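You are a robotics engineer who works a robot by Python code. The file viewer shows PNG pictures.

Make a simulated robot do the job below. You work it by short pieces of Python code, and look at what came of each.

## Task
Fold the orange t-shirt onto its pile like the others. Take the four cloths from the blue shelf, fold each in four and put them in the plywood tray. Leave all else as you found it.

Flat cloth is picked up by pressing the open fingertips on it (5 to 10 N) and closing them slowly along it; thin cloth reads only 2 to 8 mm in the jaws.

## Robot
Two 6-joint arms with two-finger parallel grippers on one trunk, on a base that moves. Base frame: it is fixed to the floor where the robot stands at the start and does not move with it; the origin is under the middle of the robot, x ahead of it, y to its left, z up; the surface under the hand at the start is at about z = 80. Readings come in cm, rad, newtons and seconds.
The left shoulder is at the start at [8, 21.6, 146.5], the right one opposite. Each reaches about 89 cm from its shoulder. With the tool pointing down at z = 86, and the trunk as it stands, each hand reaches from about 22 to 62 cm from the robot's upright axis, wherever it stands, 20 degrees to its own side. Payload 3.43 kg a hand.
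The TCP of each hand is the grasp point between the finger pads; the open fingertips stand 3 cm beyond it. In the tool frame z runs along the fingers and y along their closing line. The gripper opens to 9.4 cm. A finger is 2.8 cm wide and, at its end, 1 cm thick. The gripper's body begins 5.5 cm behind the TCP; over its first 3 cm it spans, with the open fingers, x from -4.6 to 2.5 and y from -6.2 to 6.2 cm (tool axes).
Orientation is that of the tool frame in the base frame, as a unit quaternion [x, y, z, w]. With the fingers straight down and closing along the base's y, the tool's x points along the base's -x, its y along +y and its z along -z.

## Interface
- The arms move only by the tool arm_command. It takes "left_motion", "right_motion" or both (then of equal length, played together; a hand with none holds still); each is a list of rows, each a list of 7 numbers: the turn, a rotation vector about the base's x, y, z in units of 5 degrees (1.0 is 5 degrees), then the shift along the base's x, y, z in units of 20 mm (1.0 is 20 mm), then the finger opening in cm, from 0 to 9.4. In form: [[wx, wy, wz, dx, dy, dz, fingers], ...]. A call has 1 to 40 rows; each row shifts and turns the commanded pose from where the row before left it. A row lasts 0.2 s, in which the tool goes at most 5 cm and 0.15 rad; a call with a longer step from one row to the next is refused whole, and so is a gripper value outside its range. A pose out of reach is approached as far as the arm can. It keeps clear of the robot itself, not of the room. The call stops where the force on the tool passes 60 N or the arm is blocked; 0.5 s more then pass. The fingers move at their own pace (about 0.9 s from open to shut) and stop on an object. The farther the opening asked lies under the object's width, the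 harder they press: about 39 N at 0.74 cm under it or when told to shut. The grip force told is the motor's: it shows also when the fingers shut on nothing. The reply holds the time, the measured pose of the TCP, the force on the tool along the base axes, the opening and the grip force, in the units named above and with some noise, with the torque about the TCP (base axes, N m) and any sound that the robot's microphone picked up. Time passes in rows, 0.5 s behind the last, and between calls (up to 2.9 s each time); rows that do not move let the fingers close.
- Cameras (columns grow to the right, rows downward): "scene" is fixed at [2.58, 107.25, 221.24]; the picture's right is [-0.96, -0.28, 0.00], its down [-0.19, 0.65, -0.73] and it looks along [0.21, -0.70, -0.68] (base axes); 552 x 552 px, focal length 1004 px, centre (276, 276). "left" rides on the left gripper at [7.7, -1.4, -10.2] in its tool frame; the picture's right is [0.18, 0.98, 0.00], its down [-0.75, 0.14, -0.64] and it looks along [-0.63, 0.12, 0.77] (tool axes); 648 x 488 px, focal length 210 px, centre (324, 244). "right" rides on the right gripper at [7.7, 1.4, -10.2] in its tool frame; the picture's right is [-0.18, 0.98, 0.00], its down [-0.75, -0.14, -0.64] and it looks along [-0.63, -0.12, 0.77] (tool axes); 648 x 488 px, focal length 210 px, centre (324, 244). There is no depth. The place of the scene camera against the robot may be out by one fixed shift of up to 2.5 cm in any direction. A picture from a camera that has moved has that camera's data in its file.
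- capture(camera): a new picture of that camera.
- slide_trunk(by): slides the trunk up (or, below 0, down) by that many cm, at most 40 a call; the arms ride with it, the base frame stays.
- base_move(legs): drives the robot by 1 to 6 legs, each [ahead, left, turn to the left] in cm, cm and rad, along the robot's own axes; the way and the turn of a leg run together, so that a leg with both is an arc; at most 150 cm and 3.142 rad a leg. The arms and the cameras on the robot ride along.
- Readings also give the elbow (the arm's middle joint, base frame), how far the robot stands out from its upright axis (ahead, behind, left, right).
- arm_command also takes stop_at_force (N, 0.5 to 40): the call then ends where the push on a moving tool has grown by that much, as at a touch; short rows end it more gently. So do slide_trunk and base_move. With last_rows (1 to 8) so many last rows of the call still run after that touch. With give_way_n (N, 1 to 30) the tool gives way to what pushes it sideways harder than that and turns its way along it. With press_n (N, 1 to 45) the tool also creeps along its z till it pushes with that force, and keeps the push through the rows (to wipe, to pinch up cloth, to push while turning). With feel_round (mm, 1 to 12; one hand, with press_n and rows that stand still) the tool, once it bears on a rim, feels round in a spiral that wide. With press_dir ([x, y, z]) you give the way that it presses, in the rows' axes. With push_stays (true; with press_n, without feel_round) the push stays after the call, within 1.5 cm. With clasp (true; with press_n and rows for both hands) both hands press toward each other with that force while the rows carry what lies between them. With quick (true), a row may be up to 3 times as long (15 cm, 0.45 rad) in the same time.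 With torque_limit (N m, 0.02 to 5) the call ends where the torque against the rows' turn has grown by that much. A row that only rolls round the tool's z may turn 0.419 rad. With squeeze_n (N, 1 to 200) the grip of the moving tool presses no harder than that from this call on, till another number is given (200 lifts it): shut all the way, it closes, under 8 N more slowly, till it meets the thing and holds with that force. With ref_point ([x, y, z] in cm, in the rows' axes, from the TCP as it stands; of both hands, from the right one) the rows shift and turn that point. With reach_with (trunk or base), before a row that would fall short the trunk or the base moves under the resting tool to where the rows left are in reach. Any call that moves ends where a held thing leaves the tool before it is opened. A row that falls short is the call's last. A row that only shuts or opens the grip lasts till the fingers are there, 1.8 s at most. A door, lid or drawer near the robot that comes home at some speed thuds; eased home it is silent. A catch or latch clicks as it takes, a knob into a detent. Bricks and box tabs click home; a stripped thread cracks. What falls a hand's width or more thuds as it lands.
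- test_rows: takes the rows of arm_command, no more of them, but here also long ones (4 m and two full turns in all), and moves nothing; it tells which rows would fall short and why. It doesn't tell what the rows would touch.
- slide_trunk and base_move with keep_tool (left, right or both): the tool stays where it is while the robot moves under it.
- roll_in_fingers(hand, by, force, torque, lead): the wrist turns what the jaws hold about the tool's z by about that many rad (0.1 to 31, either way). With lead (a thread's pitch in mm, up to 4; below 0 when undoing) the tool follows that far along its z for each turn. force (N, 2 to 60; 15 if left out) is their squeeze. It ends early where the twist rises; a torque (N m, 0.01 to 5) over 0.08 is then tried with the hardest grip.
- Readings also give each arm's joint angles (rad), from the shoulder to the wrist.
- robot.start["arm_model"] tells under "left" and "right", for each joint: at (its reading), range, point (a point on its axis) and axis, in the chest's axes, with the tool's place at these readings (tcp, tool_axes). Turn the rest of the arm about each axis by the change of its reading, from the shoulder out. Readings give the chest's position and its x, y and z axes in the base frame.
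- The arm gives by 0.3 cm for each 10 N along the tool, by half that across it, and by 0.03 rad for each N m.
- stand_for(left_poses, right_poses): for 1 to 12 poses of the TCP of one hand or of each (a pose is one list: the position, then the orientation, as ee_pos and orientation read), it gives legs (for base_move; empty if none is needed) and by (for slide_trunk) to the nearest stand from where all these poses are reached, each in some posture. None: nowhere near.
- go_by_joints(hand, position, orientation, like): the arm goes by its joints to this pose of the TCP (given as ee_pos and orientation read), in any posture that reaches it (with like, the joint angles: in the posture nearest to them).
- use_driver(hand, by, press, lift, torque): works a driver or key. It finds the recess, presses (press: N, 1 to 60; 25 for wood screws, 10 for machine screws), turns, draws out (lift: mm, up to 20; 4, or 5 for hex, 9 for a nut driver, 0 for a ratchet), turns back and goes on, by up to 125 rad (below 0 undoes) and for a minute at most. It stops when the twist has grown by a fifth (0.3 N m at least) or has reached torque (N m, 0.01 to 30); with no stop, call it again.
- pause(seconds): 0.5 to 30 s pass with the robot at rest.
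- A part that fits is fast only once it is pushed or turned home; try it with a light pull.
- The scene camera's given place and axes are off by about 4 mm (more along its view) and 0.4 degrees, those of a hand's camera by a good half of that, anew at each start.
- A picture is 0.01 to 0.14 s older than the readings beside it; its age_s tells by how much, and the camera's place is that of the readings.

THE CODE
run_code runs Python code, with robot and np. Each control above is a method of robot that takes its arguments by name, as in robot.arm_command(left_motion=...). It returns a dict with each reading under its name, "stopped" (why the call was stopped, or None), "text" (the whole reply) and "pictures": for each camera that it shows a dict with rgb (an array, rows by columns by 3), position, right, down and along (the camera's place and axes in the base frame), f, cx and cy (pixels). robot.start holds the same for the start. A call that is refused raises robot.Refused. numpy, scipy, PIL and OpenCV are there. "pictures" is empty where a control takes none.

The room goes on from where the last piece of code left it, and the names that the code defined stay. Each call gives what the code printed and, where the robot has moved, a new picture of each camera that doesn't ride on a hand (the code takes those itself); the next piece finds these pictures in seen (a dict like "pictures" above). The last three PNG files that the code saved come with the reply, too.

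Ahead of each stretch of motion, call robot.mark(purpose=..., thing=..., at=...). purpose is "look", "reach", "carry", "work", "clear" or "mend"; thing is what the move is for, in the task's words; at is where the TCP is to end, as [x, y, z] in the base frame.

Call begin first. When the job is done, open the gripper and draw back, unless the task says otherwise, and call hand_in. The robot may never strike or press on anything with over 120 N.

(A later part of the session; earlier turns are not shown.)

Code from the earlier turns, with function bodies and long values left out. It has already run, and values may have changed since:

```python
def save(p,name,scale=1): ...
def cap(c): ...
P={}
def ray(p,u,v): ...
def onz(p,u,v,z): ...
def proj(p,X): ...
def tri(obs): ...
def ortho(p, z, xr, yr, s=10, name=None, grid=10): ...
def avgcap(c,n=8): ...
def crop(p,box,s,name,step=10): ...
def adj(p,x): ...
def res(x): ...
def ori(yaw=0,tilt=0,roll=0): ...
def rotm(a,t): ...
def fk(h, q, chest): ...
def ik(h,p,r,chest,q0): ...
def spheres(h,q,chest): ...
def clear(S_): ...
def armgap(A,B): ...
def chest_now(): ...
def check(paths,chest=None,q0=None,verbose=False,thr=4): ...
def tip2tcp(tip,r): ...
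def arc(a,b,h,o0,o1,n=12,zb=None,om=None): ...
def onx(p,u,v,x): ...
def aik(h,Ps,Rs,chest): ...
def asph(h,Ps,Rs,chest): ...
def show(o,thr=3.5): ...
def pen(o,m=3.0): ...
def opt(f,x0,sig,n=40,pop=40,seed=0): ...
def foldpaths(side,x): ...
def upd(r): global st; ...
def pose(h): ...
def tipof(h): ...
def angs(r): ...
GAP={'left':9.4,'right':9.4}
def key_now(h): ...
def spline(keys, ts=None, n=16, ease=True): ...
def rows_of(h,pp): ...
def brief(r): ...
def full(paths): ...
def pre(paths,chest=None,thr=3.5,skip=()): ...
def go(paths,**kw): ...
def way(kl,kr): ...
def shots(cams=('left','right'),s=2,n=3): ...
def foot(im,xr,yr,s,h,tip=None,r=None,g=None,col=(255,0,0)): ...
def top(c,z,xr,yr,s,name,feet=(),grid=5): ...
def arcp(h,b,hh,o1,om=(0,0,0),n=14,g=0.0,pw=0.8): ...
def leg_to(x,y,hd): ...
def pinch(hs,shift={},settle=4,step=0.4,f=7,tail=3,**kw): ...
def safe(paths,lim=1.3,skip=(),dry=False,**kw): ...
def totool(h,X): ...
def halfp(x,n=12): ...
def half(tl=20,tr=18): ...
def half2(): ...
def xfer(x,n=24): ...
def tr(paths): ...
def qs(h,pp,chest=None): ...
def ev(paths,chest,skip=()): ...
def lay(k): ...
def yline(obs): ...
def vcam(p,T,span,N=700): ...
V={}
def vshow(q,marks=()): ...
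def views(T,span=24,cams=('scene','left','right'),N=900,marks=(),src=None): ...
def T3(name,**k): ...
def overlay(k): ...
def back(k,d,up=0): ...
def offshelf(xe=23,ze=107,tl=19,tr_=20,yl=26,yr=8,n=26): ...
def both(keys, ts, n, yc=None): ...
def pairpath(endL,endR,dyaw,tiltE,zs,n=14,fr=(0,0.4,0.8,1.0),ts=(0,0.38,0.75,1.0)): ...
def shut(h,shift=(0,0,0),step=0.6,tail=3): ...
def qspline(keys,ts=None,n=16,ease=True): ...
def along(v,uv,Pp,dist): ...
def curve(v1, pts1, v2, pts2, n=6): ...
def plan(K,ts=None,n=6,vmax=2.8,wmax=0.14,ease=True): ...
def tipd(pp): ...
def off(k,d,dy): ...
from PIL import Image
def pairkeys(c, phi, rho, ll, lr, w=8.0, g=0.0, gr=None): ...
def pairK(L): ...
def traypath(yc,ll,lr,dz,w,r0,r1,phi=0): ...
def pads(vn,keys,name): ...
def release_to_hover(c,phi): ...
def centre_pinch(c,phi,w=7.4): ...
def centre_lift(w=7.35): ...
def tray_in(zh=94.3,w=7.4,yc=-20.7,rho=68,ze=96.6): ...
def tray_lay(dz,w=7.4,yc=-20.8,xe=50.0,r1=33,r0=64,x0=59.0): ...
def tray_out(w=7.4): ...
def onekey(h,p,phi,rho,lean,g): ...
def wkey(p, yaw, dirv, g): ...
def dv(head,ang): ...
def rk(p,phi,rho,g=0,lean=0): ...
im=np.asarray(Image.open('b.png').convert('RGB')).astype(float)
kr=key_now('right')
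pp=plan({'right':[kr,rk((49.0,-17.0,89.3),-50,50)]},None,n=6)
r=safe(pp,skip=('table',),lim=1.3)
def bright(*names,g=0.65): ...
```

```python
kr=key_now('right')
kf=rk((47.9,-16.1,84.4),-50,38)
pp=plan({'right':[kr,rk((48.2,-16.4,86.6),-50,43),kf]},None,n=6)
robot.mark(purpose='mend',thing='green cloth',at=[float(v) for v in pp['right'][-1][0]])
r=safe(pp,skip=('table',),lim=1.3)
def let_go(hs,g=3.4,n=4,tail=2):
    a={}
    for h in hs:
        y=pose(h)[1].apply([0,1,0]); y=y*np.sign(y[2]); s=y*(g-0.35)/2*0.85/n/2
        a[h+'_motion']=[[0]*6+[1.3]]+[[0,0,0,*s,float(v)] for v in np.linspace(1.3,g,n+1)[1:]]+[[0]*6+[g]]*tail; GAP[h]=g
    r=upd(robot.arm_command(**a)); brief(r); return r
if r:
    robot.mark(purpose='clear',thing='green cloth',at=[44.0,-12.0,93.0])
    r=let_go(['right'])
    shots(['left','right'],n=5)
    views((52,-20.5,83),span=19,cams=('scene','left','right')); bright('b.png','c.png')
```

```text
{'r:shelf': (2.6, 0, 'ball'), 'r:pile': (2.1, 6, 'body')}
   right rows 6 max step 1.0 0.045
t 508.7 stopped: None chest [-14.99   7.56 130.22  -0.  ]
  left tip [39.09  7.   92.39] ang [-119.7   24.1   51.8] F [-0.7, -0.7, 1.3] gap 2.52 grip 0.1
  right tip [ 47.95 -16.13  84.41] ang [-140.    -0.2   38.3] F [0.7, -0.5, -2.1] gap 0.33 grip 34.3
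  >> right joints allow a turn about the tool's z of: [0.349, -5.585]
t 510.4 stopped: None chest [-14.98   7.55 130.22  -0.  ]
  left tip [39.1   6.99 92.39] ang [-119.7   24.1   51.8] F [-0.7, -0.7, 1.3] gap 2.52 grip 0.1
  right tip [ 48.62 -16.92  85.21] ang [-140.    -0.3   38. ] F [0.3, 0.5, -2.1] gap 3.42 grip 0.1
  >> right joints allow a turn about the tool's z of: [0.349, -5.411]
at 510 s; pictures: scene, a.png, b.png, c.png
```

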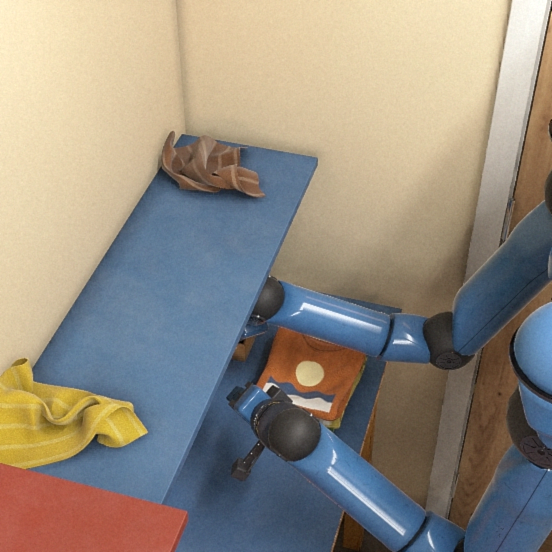

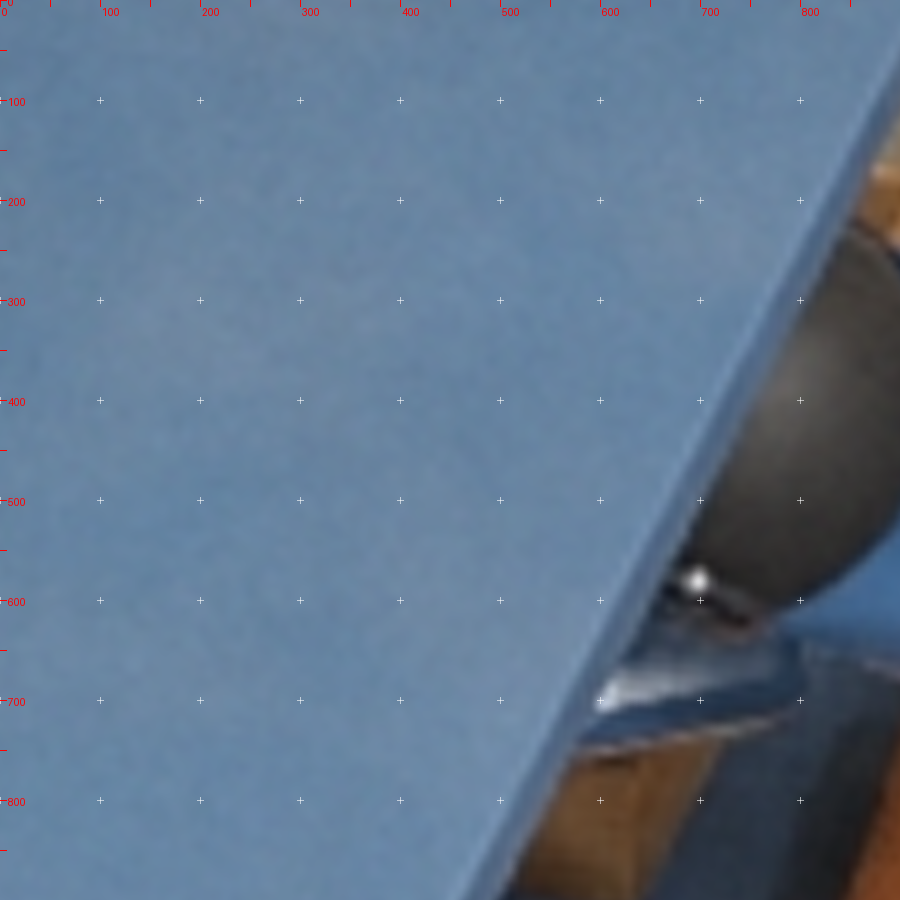

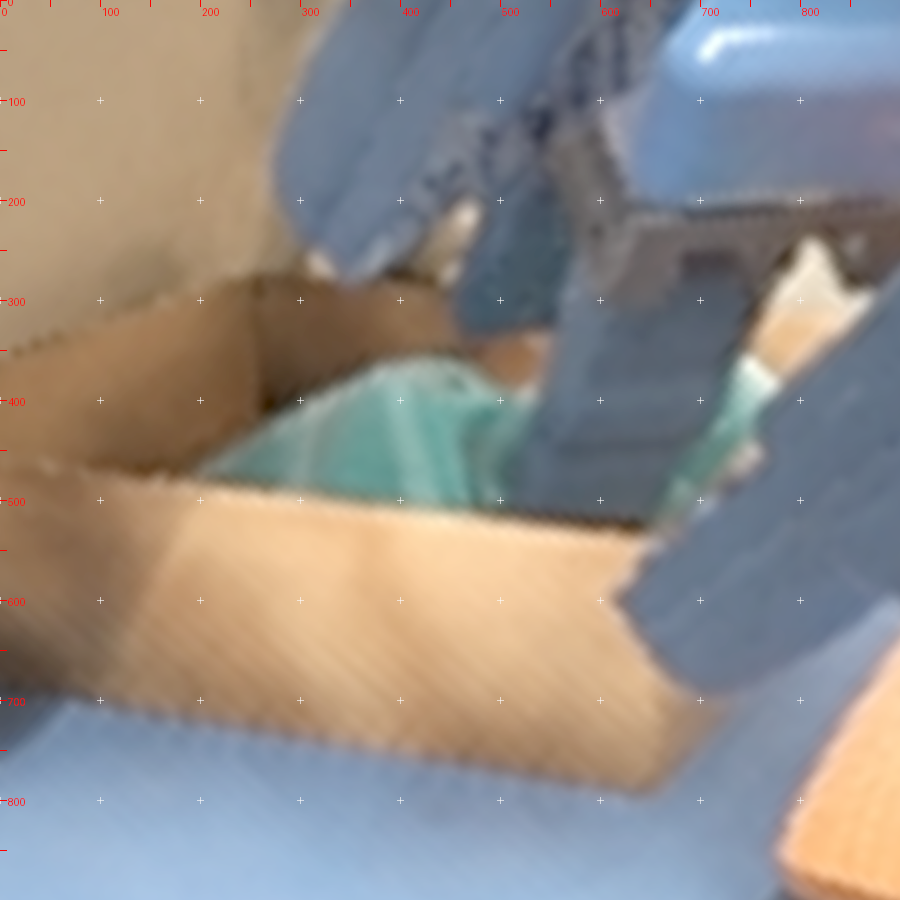

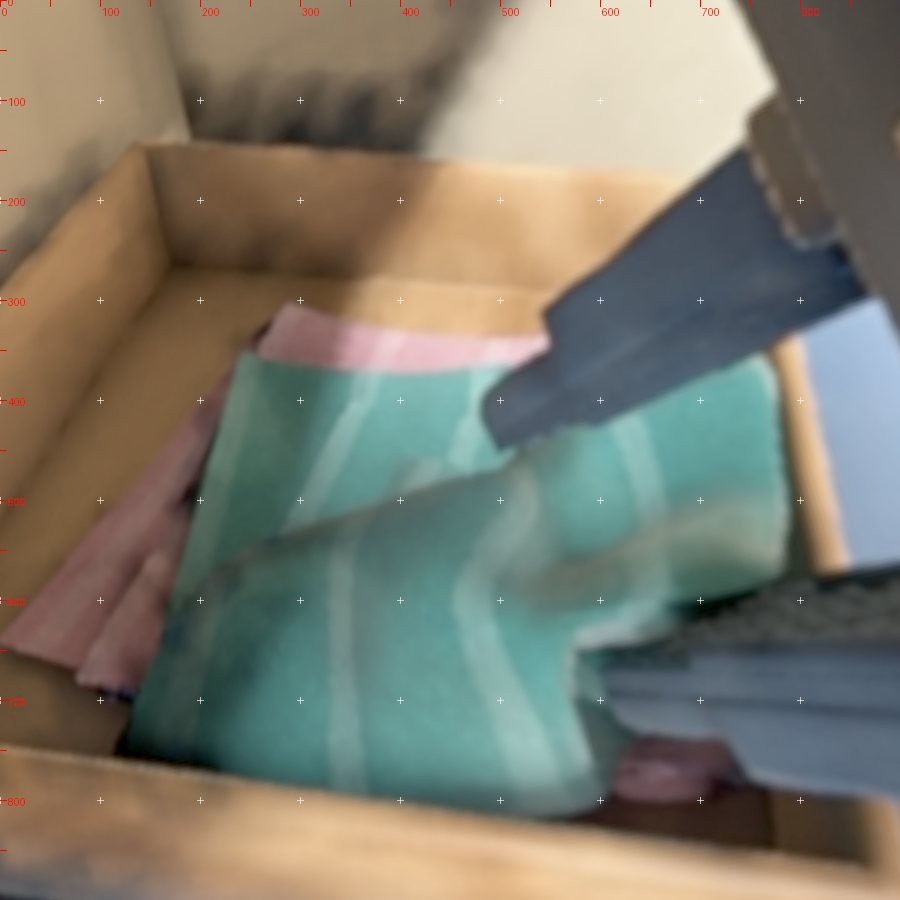

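```python
kr=key_now('right')
pp=plan({'right':[kr,rk((47.6,-15.7,88.2),-48,48,3.4),rk((48.5,-18.5,92.5),-32,60,3.4),rk((55,-27,95.5),-8,66,3.4)]},[0,1,2,3.6],n=12,vmax=2.4)
robot.mark(purpose='look',thing='green cloth',at=[float(v) for v in pp['right'][-1][0]])
r=safe(pp,skip=('table',),lim=1.3)
if r:
    PO={k:v for k,v in P.items()}
    shots(['left','right'],n=8)
    views((52,-20.5,83),span=21,cams=('scene','left','right')); bright('b.png','c.png')
    top('right',82.3,(42,66),(-35,-8),30,'a.png',grid=2); bright('a.png')
```

```text
{'r:shelf': (3.2, 14, 'ball'), 'r:pile': (3.1, 0, 'body')}
   right rows 14 max step 2.09 0.137
t 513.7 stopped: None chest [-14.96   7.54 130.22  -0.  ]
  left tip [39.11  6.98 92.38] ang [-119.7   24.1   51.8] F [-0.8, -0.6, 1.3] gap 2.52 grip 0.2
  right tip [ 54.95 -27.01  95.5 ] ang [-98.1   0.3  65.9] F [0.8, 0.0, -1.4] gap 3.42 grip 0.0
  >> right joints allow a turn about the tool's z of: [1.571, -4.363]
at 514 s; pictures: scene, b.png, c.png, a.png
```

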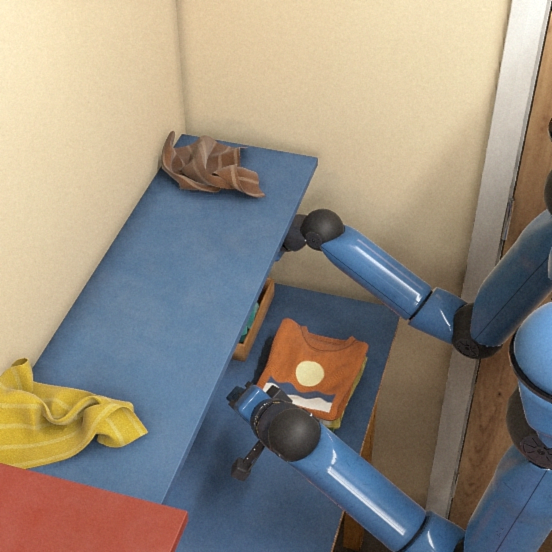

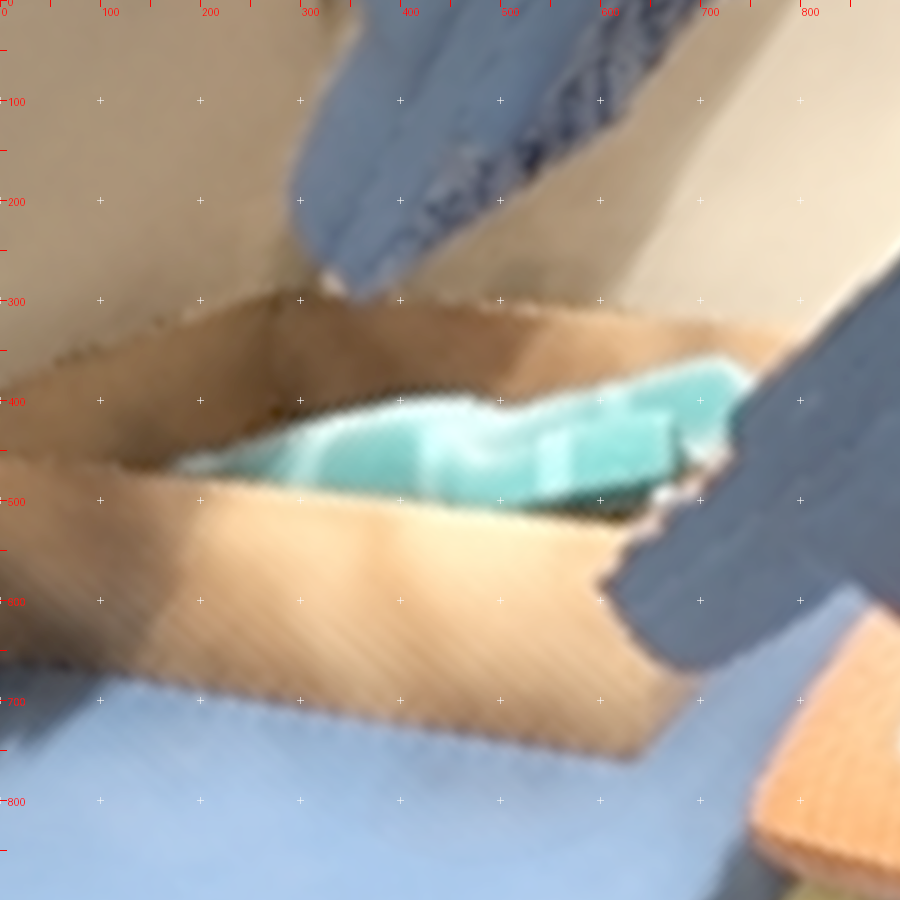

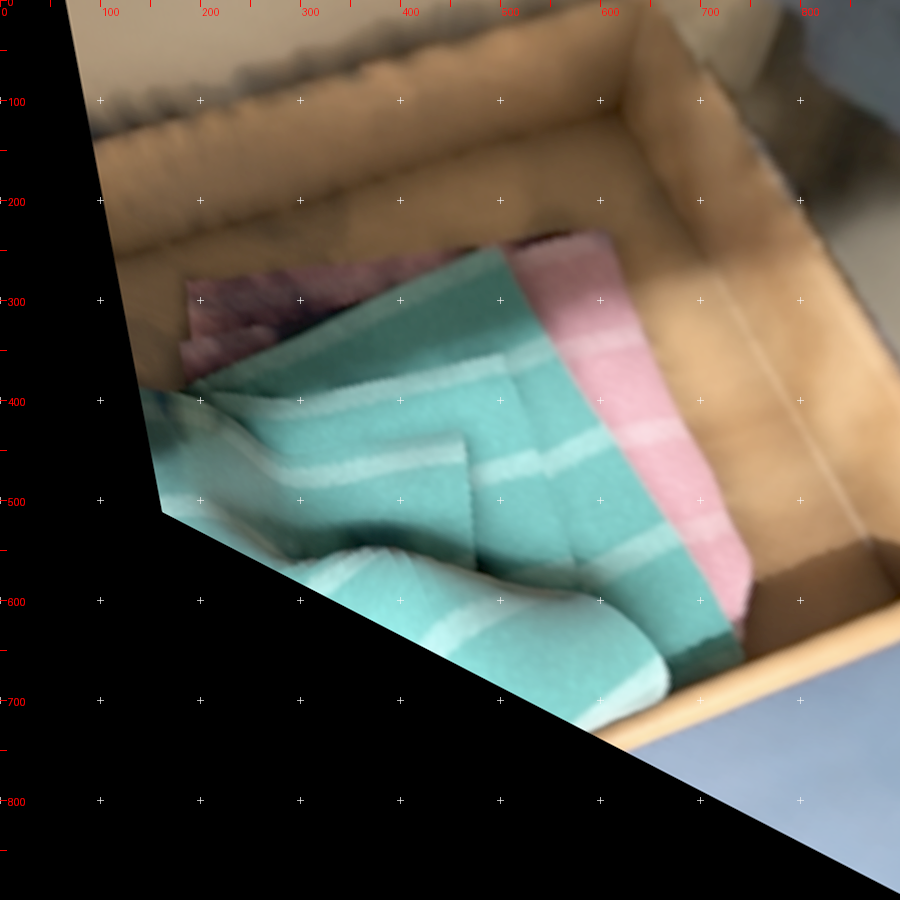

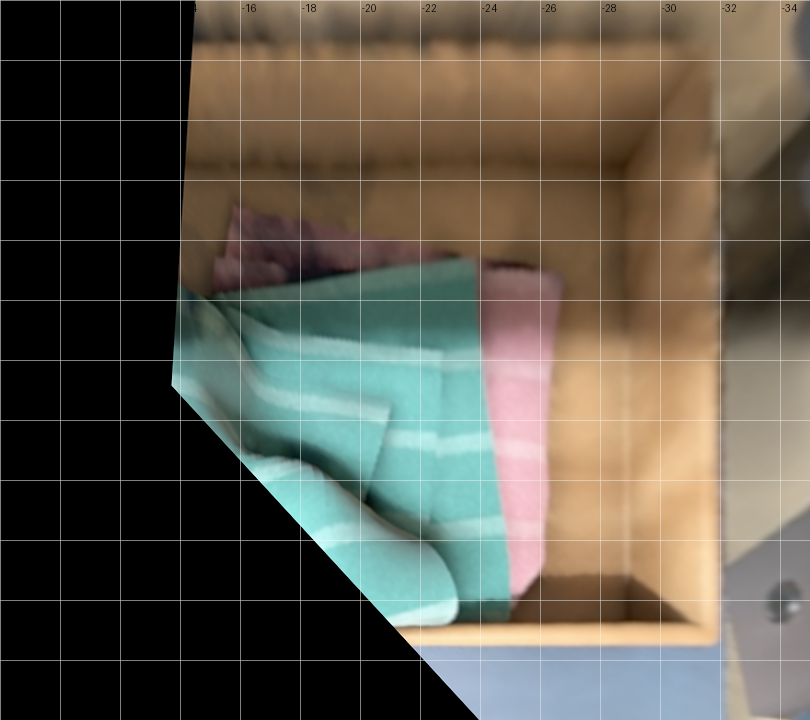

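```python
V['o']=vcam(PO['right'],(52,-20.5,83),19,900)
views((52,-20.5,83),span=21,cams=('scene','left','right')); 
T3('loop end top',l=(718,358),r=(630,650)); T3('loop end top o',o=(750,365),r=(660,670))
print('crest'); curve(V['l'],[(300,420),(380,400),(460,398),(510,410),(600,388),(718,358)],V['r'],[(300,570),(380,560),(450,580),(520,600),(600,610),(640,650)],n=7)
T3('c4',o=(405,460),r=(463,437))
top('right',84.5,(42,62),(-30,-10),44,'a.png',grid=1); bright('a.png')
top(PO['right'],84.5,(42,62),(-30,-10),44,'b.png',grid=1); bright('b.png')
```

```text
loop end top [ 46.08 -21.91  85.44] [[-1.8, -0.1], [1.4, 1.8]]
loop end top o [ 45.79 -22.63  84.26] [[6.1, 2.7], [-0.4, -7.1]]
crest
   [300. 420.] [300. 570.] [ 51.68 -15.83  84.39] 160.3
   [369. 403.] [300. 570.] [ 50.9  -16.16  84.95] 101.4
   [440. 398.] [300. 570.] [ 50.13 -16.44  85.25] 34.3
   [510. 410.] [378. 560.] [ 49.56 -18.05  84.8 ] 1.4
   [580. 393.] [466. 585.] [ 48.47 -19.52  84.94] 1.3
   [649. 376.] [560. 605.] [ 47.4  -21.08  85.09] 0.7
   [718. 358.] [640. 650.] [ 46.07 -22.08  85.4 ] 1.4
c4 [ 52.93 -21.16  81.76] [[8.7, 5.0], [-1.2, -9.0]]
at 514 s; pictures: c.png, a.png, b.png
```

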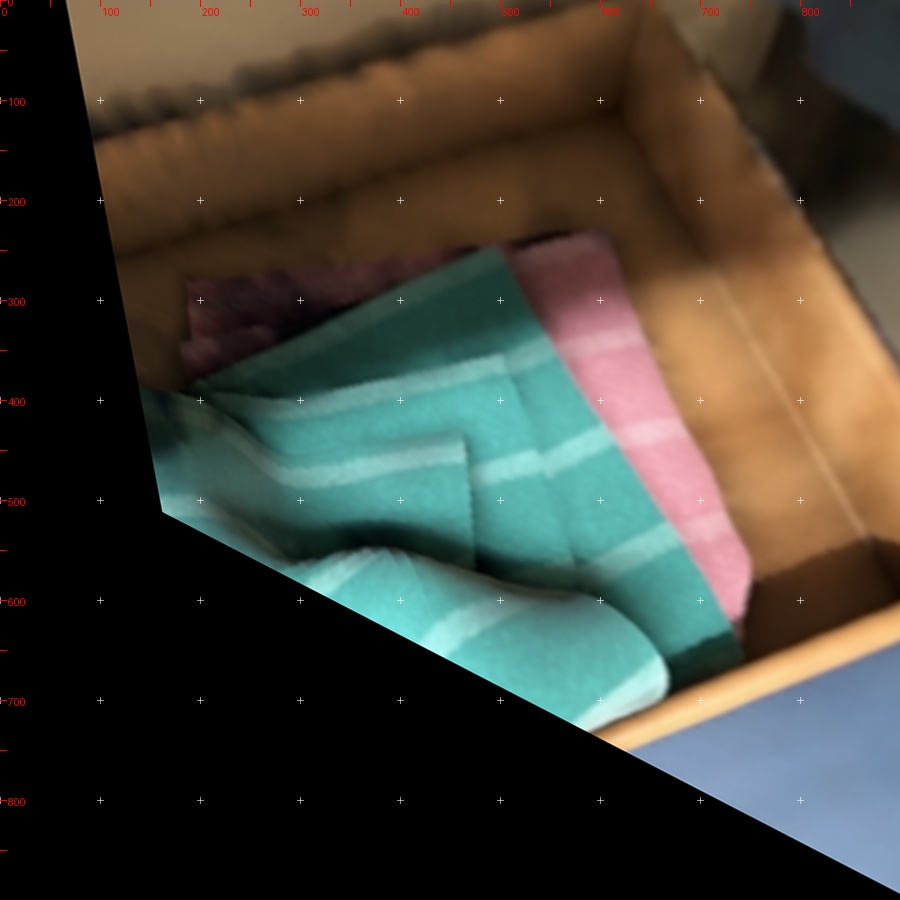

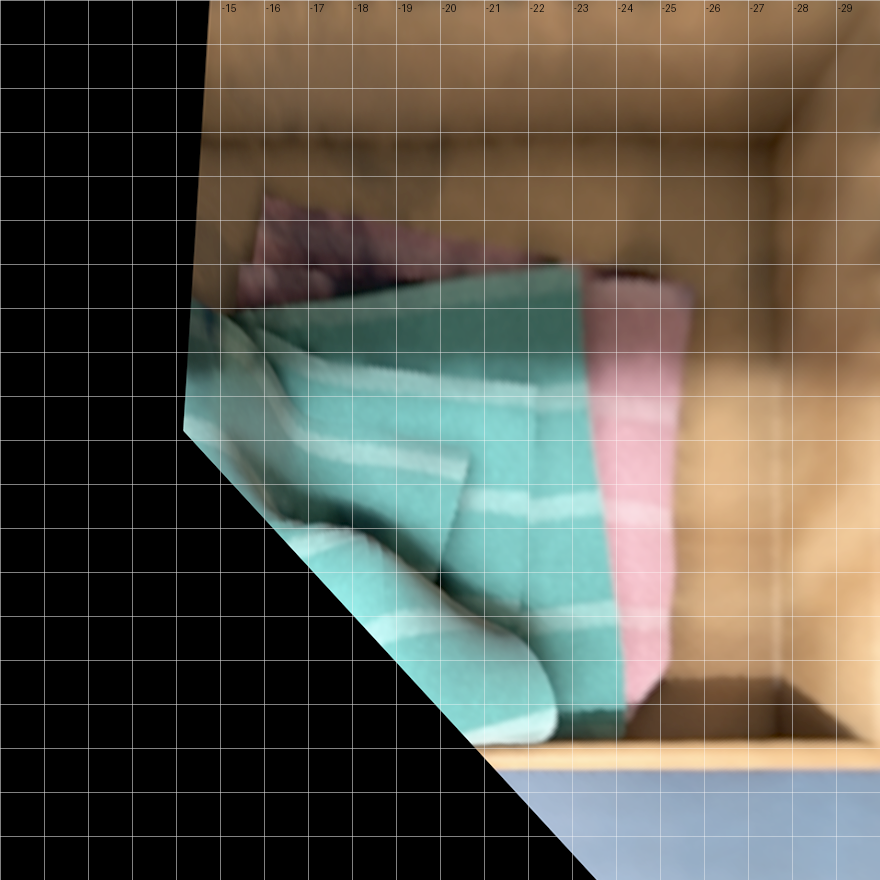

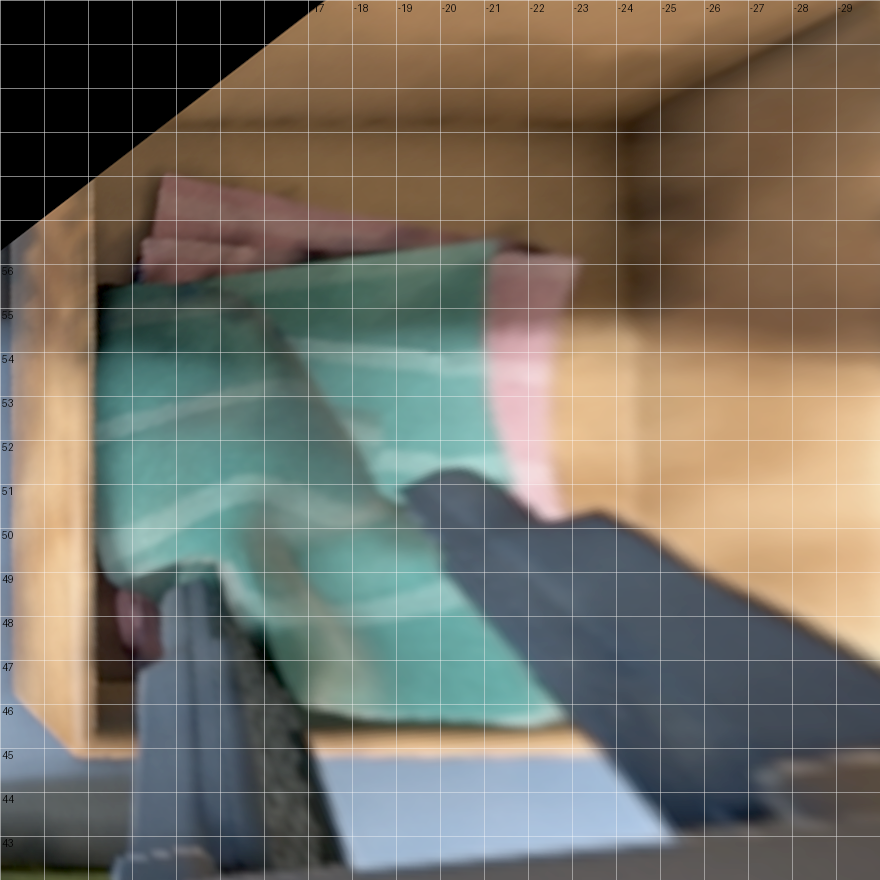

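```python
kr=key_now('right'); kl=key_now('left')
g=3.3
L=[kr,rk((51,-21.5,91.5),-22,55,g),rk((48.9,-17.7,87.3),-35,38,g),rk((48.75,-17.55,83.1),-35,17,g)]
wl=[31,27,89,-60,40,25,3]
pp=plan({'right':L,'left':[kl,[35,17,91,-92,32,42,2.8],wl]},{'right':[0,1,2.1,3.3],'left':[0,1.6,3.3]},n=14,vmax=2.4)
robot.mark(purpose='mend',thing='green cloth',at=[float(v) for v in pp['right'][-1][0]])
r=safe(pp,skip=('table',),lim=1.2)
if r:
    shots(['right'],n=5)
    views((49,-18,83.5),span=14,cams=('right',)); bright('a.png')
```

```text
{'r:shelf': (1.2, 10, 'ball')}
   right rows 14 max step 1.85 0.114
   left rows 14 max step 1.96 0.084
NOT RUN {'r:shelf': (np.float64(1.1940234394984657), np.int64(10), 'ball')}
at 514 s; pictures: scene
```

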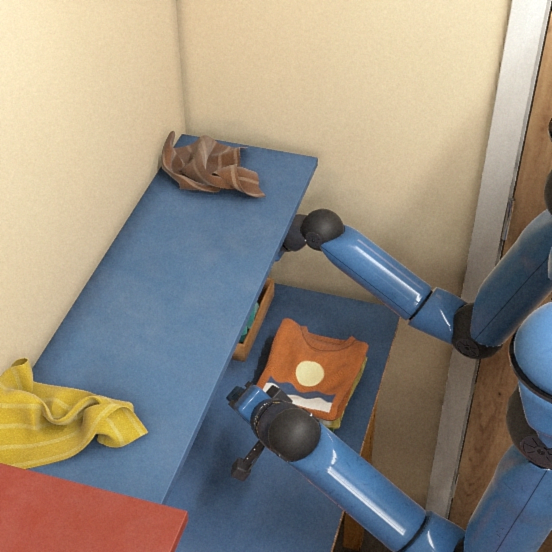

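```python
L=[kr,rk((51,-21.5,91.5),-22,57,g),rk((49.0,-17.8,87.3),-35,43,g),rk((48.85,-17.6,83.1),-35,20,g)]
pp=plan({'right':L,'left':[kl,[35,17,91,-92,32,42,2.8],wl]},{'right':[0,1,2.1,3.3],'left':[0,1.6,3.3]},n=14,vmax=2.4)
r=safe(pp,skip=('table',),lim=1.2)
if r:
    shots(['right'],n=5)
    views((49,-18,83.5),span=14,cams=('right',)); bright('a.png')
```

```text
{'r:shelf': (1.9, 14, 'ball')}
   right rows 14 max step 1.88 0.101
   left rows 14 max step 1.96 0.084
t 516.8 stopped: None chest [-14.96   7.54 130.22  -0.  ]
  left tip [31.02 26.98 89.01] ang [-60.3  39.7  25.2] F [-1.0, -1.1, 0.3] gap 2.82 grip 0.1
  right tip [ 48.87 -17.6   83.12] ang [-125.2   -0.2   20.4] F [0.1, 1.1, -1.0] gap 3.42 grip 0.0
  >> left joints allow a turn about the tool's z of: [1.92, -4.014]
  >> right joints allow a turn about the tool's z of: [0.698, -5.061]
at 517 s; pictures: scene, right.png, a.png
```

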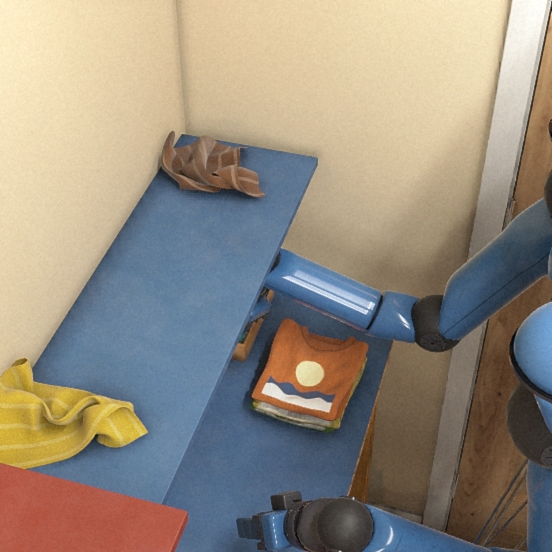

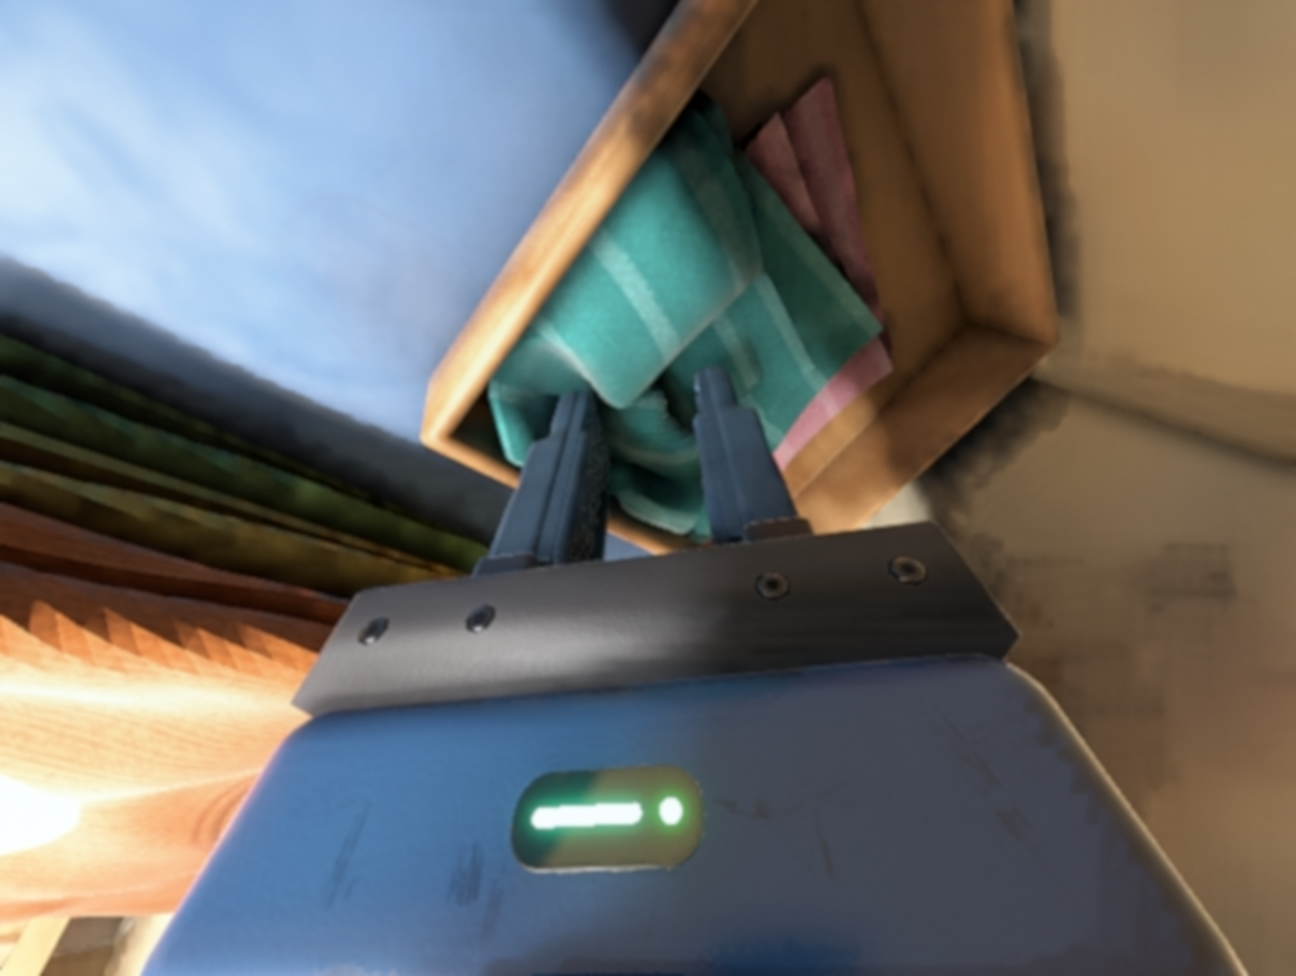

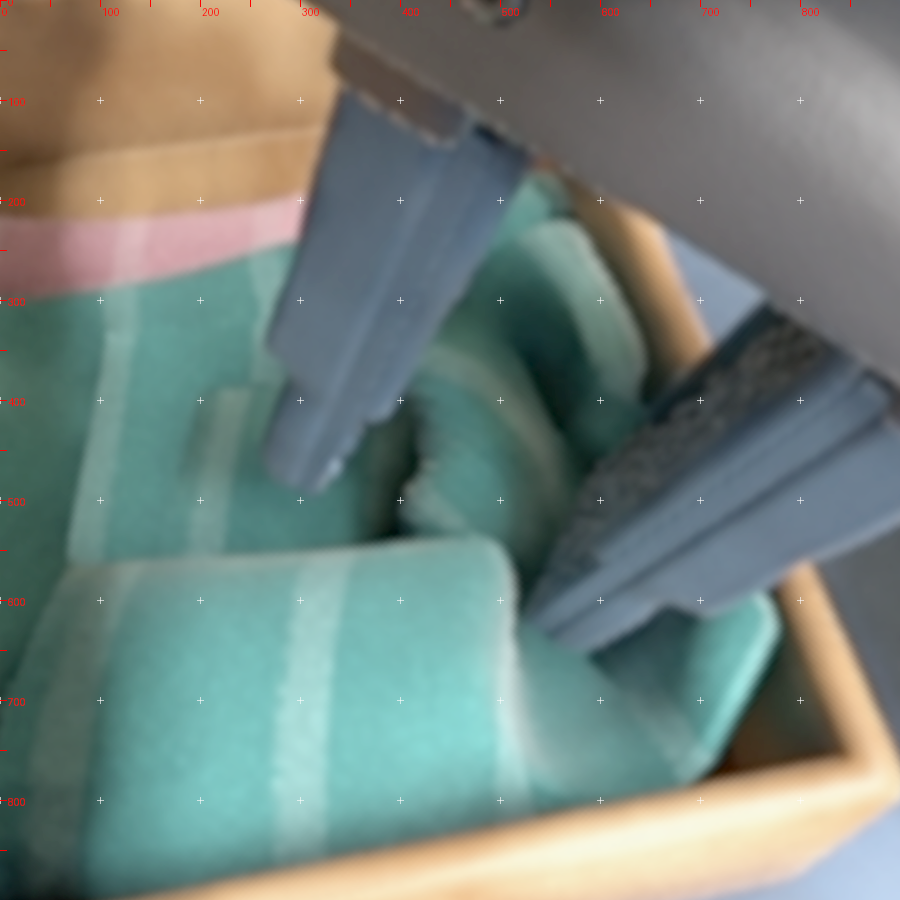

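```python
import inspect
shots(('scene','left','right'),n=4)
print(key_now('right'),key_now('left'))
```

```text
[np.float64(48.868993711949294), np.float64(-17.602286391218723), np.float64(83.11729193949876), np.float64(-125.16545272955526), np.float64(-0.21467853373208548), np.float64(20.35162847256479), 3.3] [np.float64(31.01997174104925), np.float64(26.976207652807755), np.float64(89.01296902910961), np.float64(-60.3176090571346), np.float64(39.73189887681538), np.float64(25.230543152637363), 3.0]
at 517 s; pictures: scene.png, left.png, right.png
```

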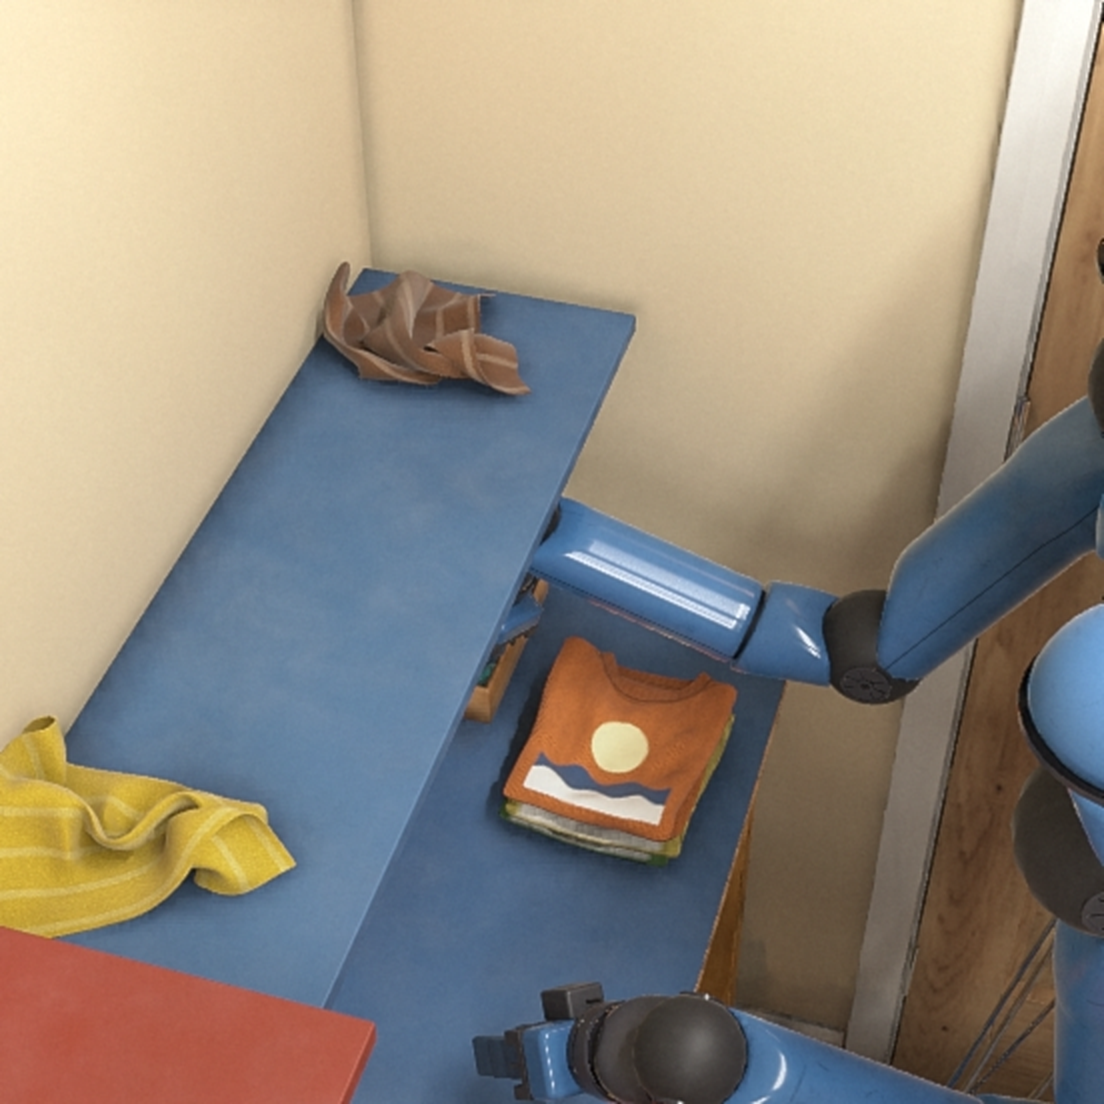

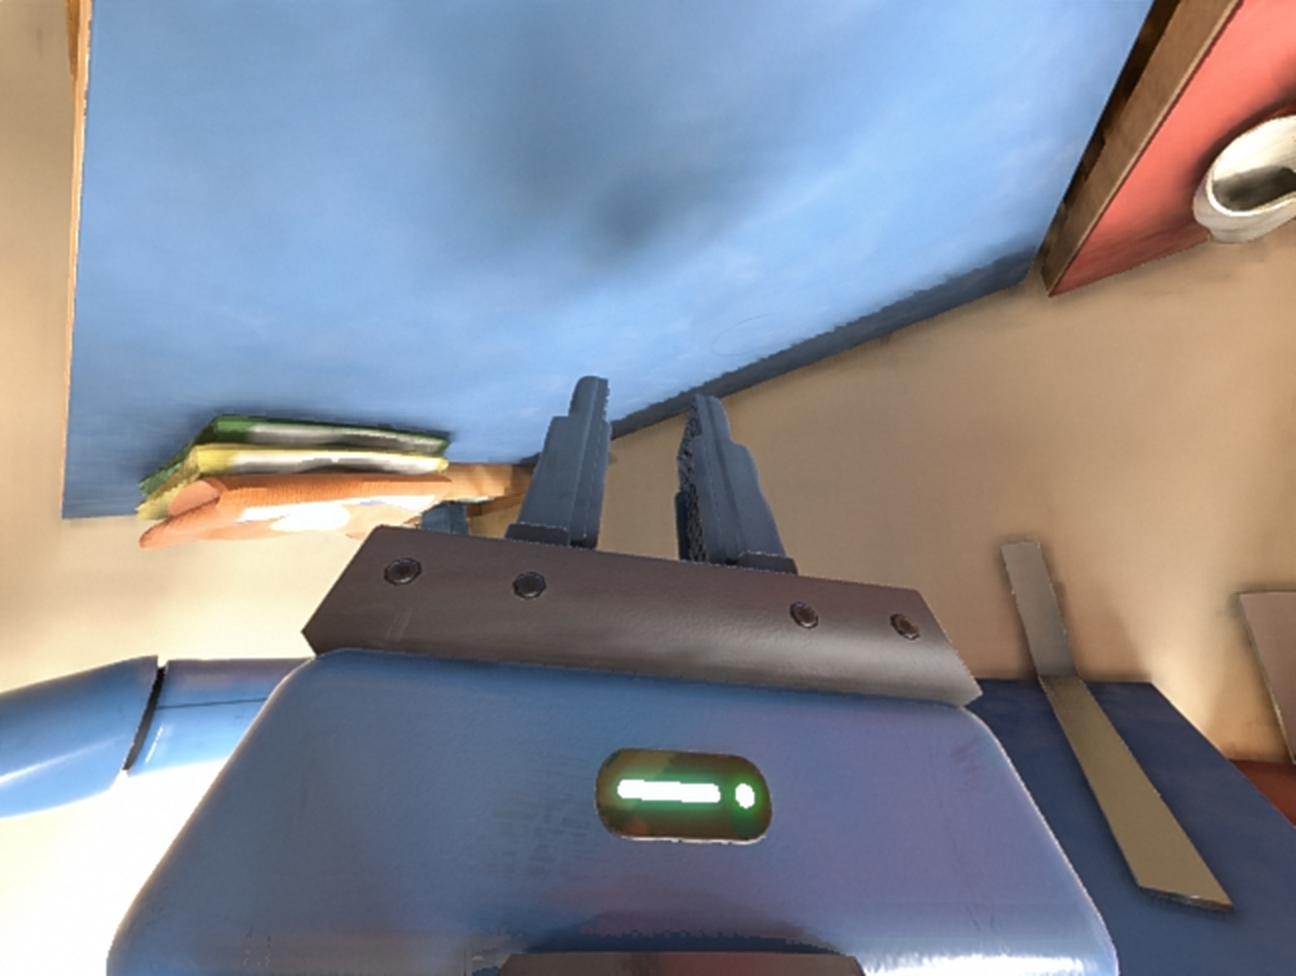

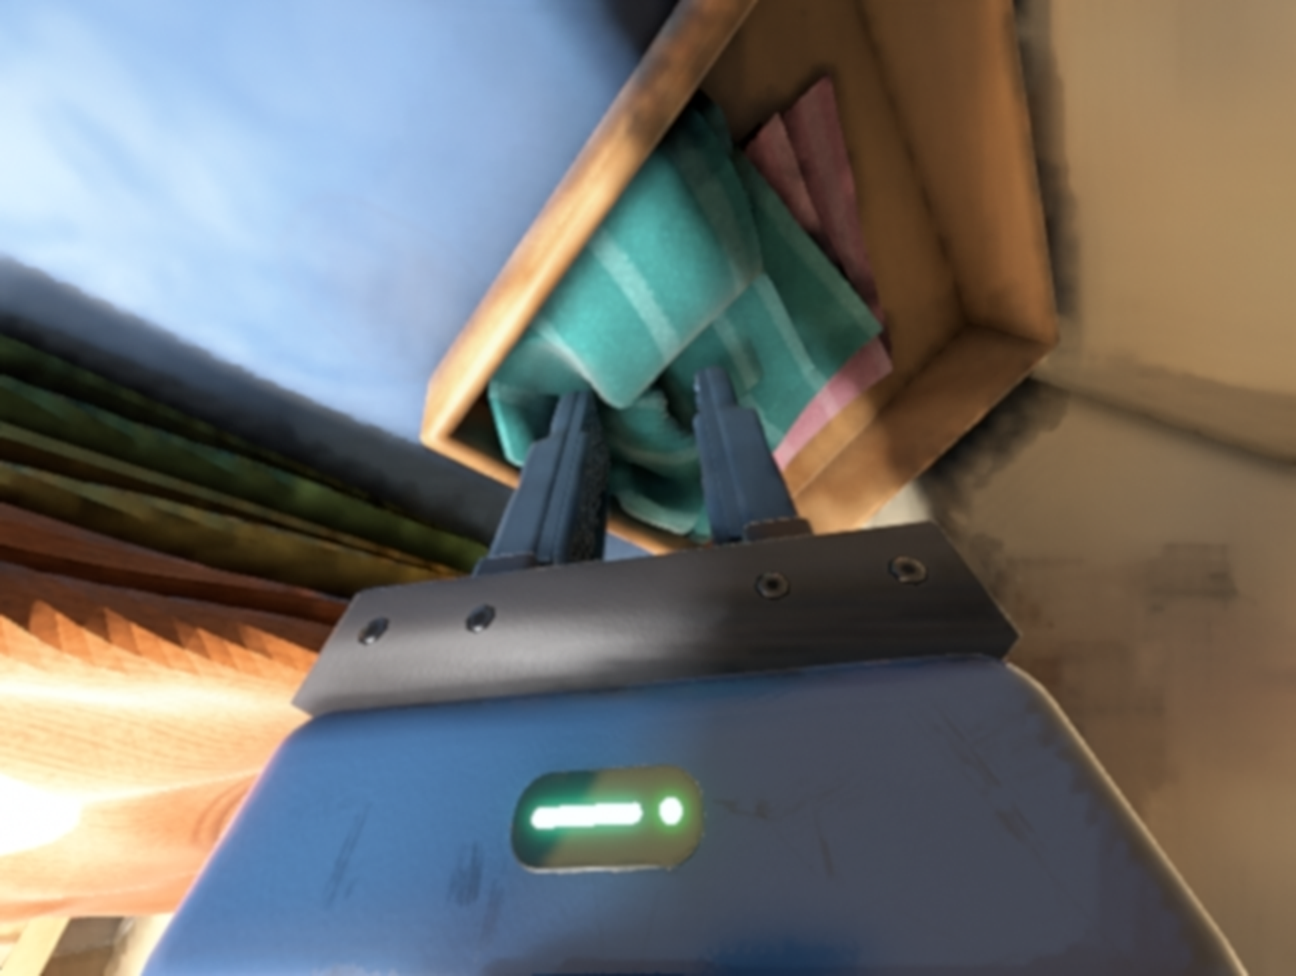

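```python
robot.mark(purpose='mend',thing='green cloth',at=[47.3,-16.5,85.4])
y=pose('right')[1].apply([0,1,0]); y=y*np.sign(-y[2]); print(y)
r=shut('right',shift=y*0.9+np.array([0,0,-0.35]),step=0.5)
shots(('right',),n=3)
views(tipof('right'),14,('right',))
```

```text
[-0.76571063  0.54105227 -0.34777819]
t 518.7 stopped: None chest [-14.99   7.55 130.22  -0.  ]
  left tip [31.   26.98 89.  ] ang [-60.5  39.7  25.4] F [-1.2, -1.2, 0.4] gap 2.82 grip 0.0
  right tip [ 48.2  -17.13  82.44] ang [-125.2    0.    20.1] F [0.1, -1.0, -0.8] gap 0.21 grip 37.9
  >> right joints allow a turn about the tool's z of: [0.698, -5.061]
at 519 s; pictures: scene, right.png, a.png
```

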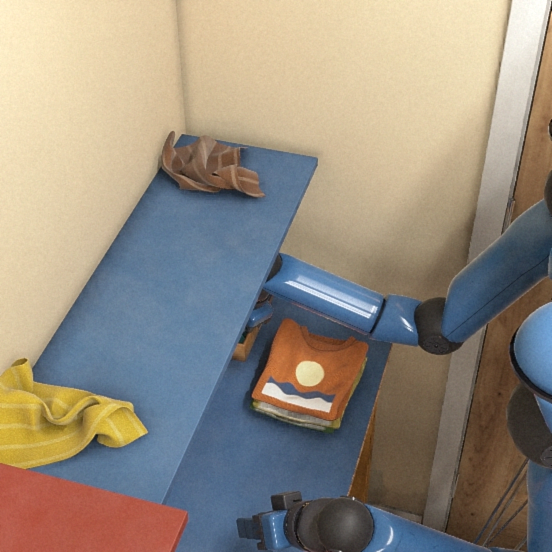

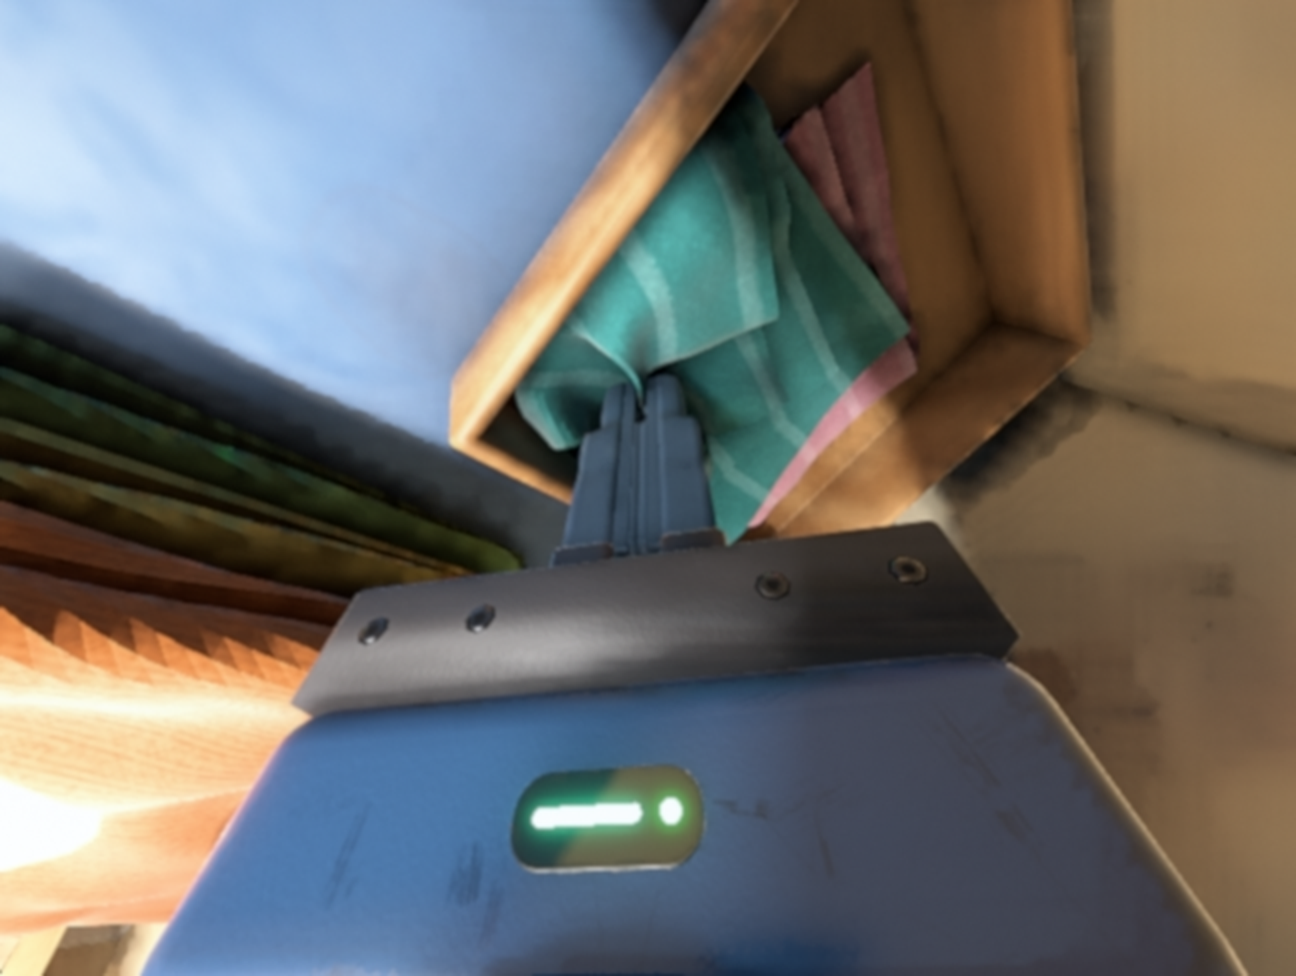

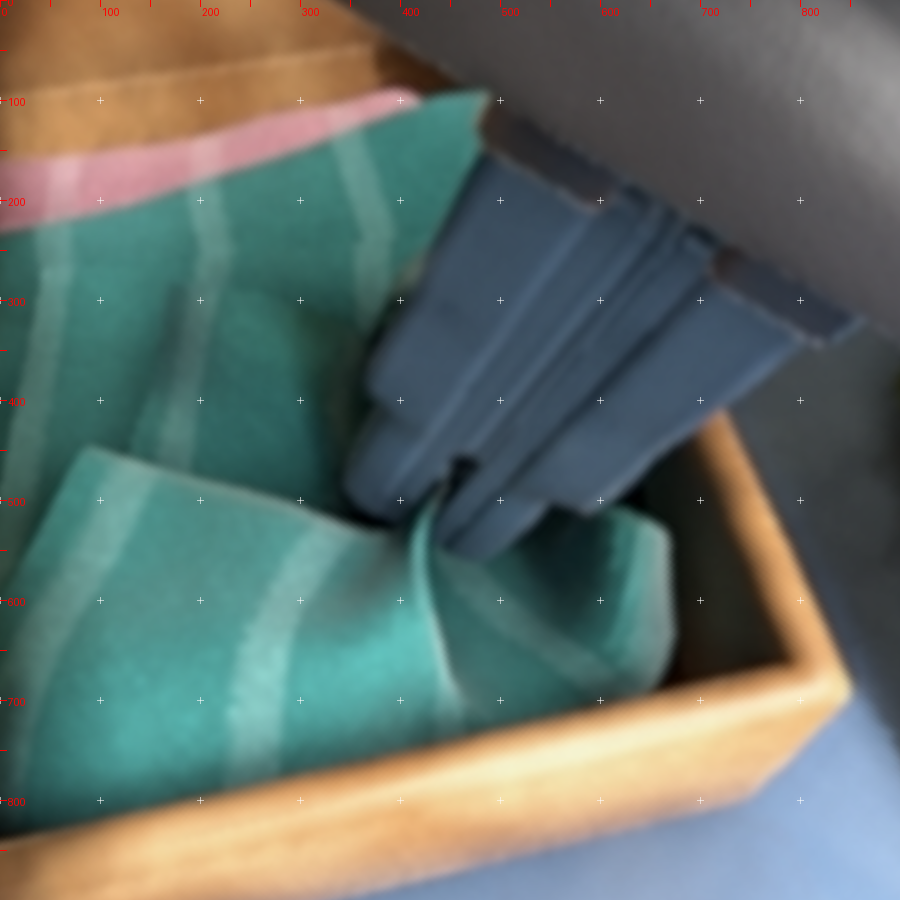

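```python
k0=key_now('right')
K=[k0,rk((48.6,-17.6,86.5),-33,39),rk((49.5,-18.5,93),-27,60),rk((50,-18.5,99.3),-20,78)]
pp=plan({'right':K},[0,1,2.1,3.2],n=12,vmax=2.2,wmax=0.135)
safe(pp,dry=True,skip=('table',))
print(qs('right',pp['right'],chest_now())[0][-1].round(2))
```

```text
{'r:shelf': (2.4, 3, 'ball'), 'r:pile': (2.9, 0, 'body')}
   right rows 12 max step 1.91 0.124
ok (dry)
[-0.1   0.04 -0.    1.96 -0.64 -0.78  2.16]
at 519 s; pictures: scene
```

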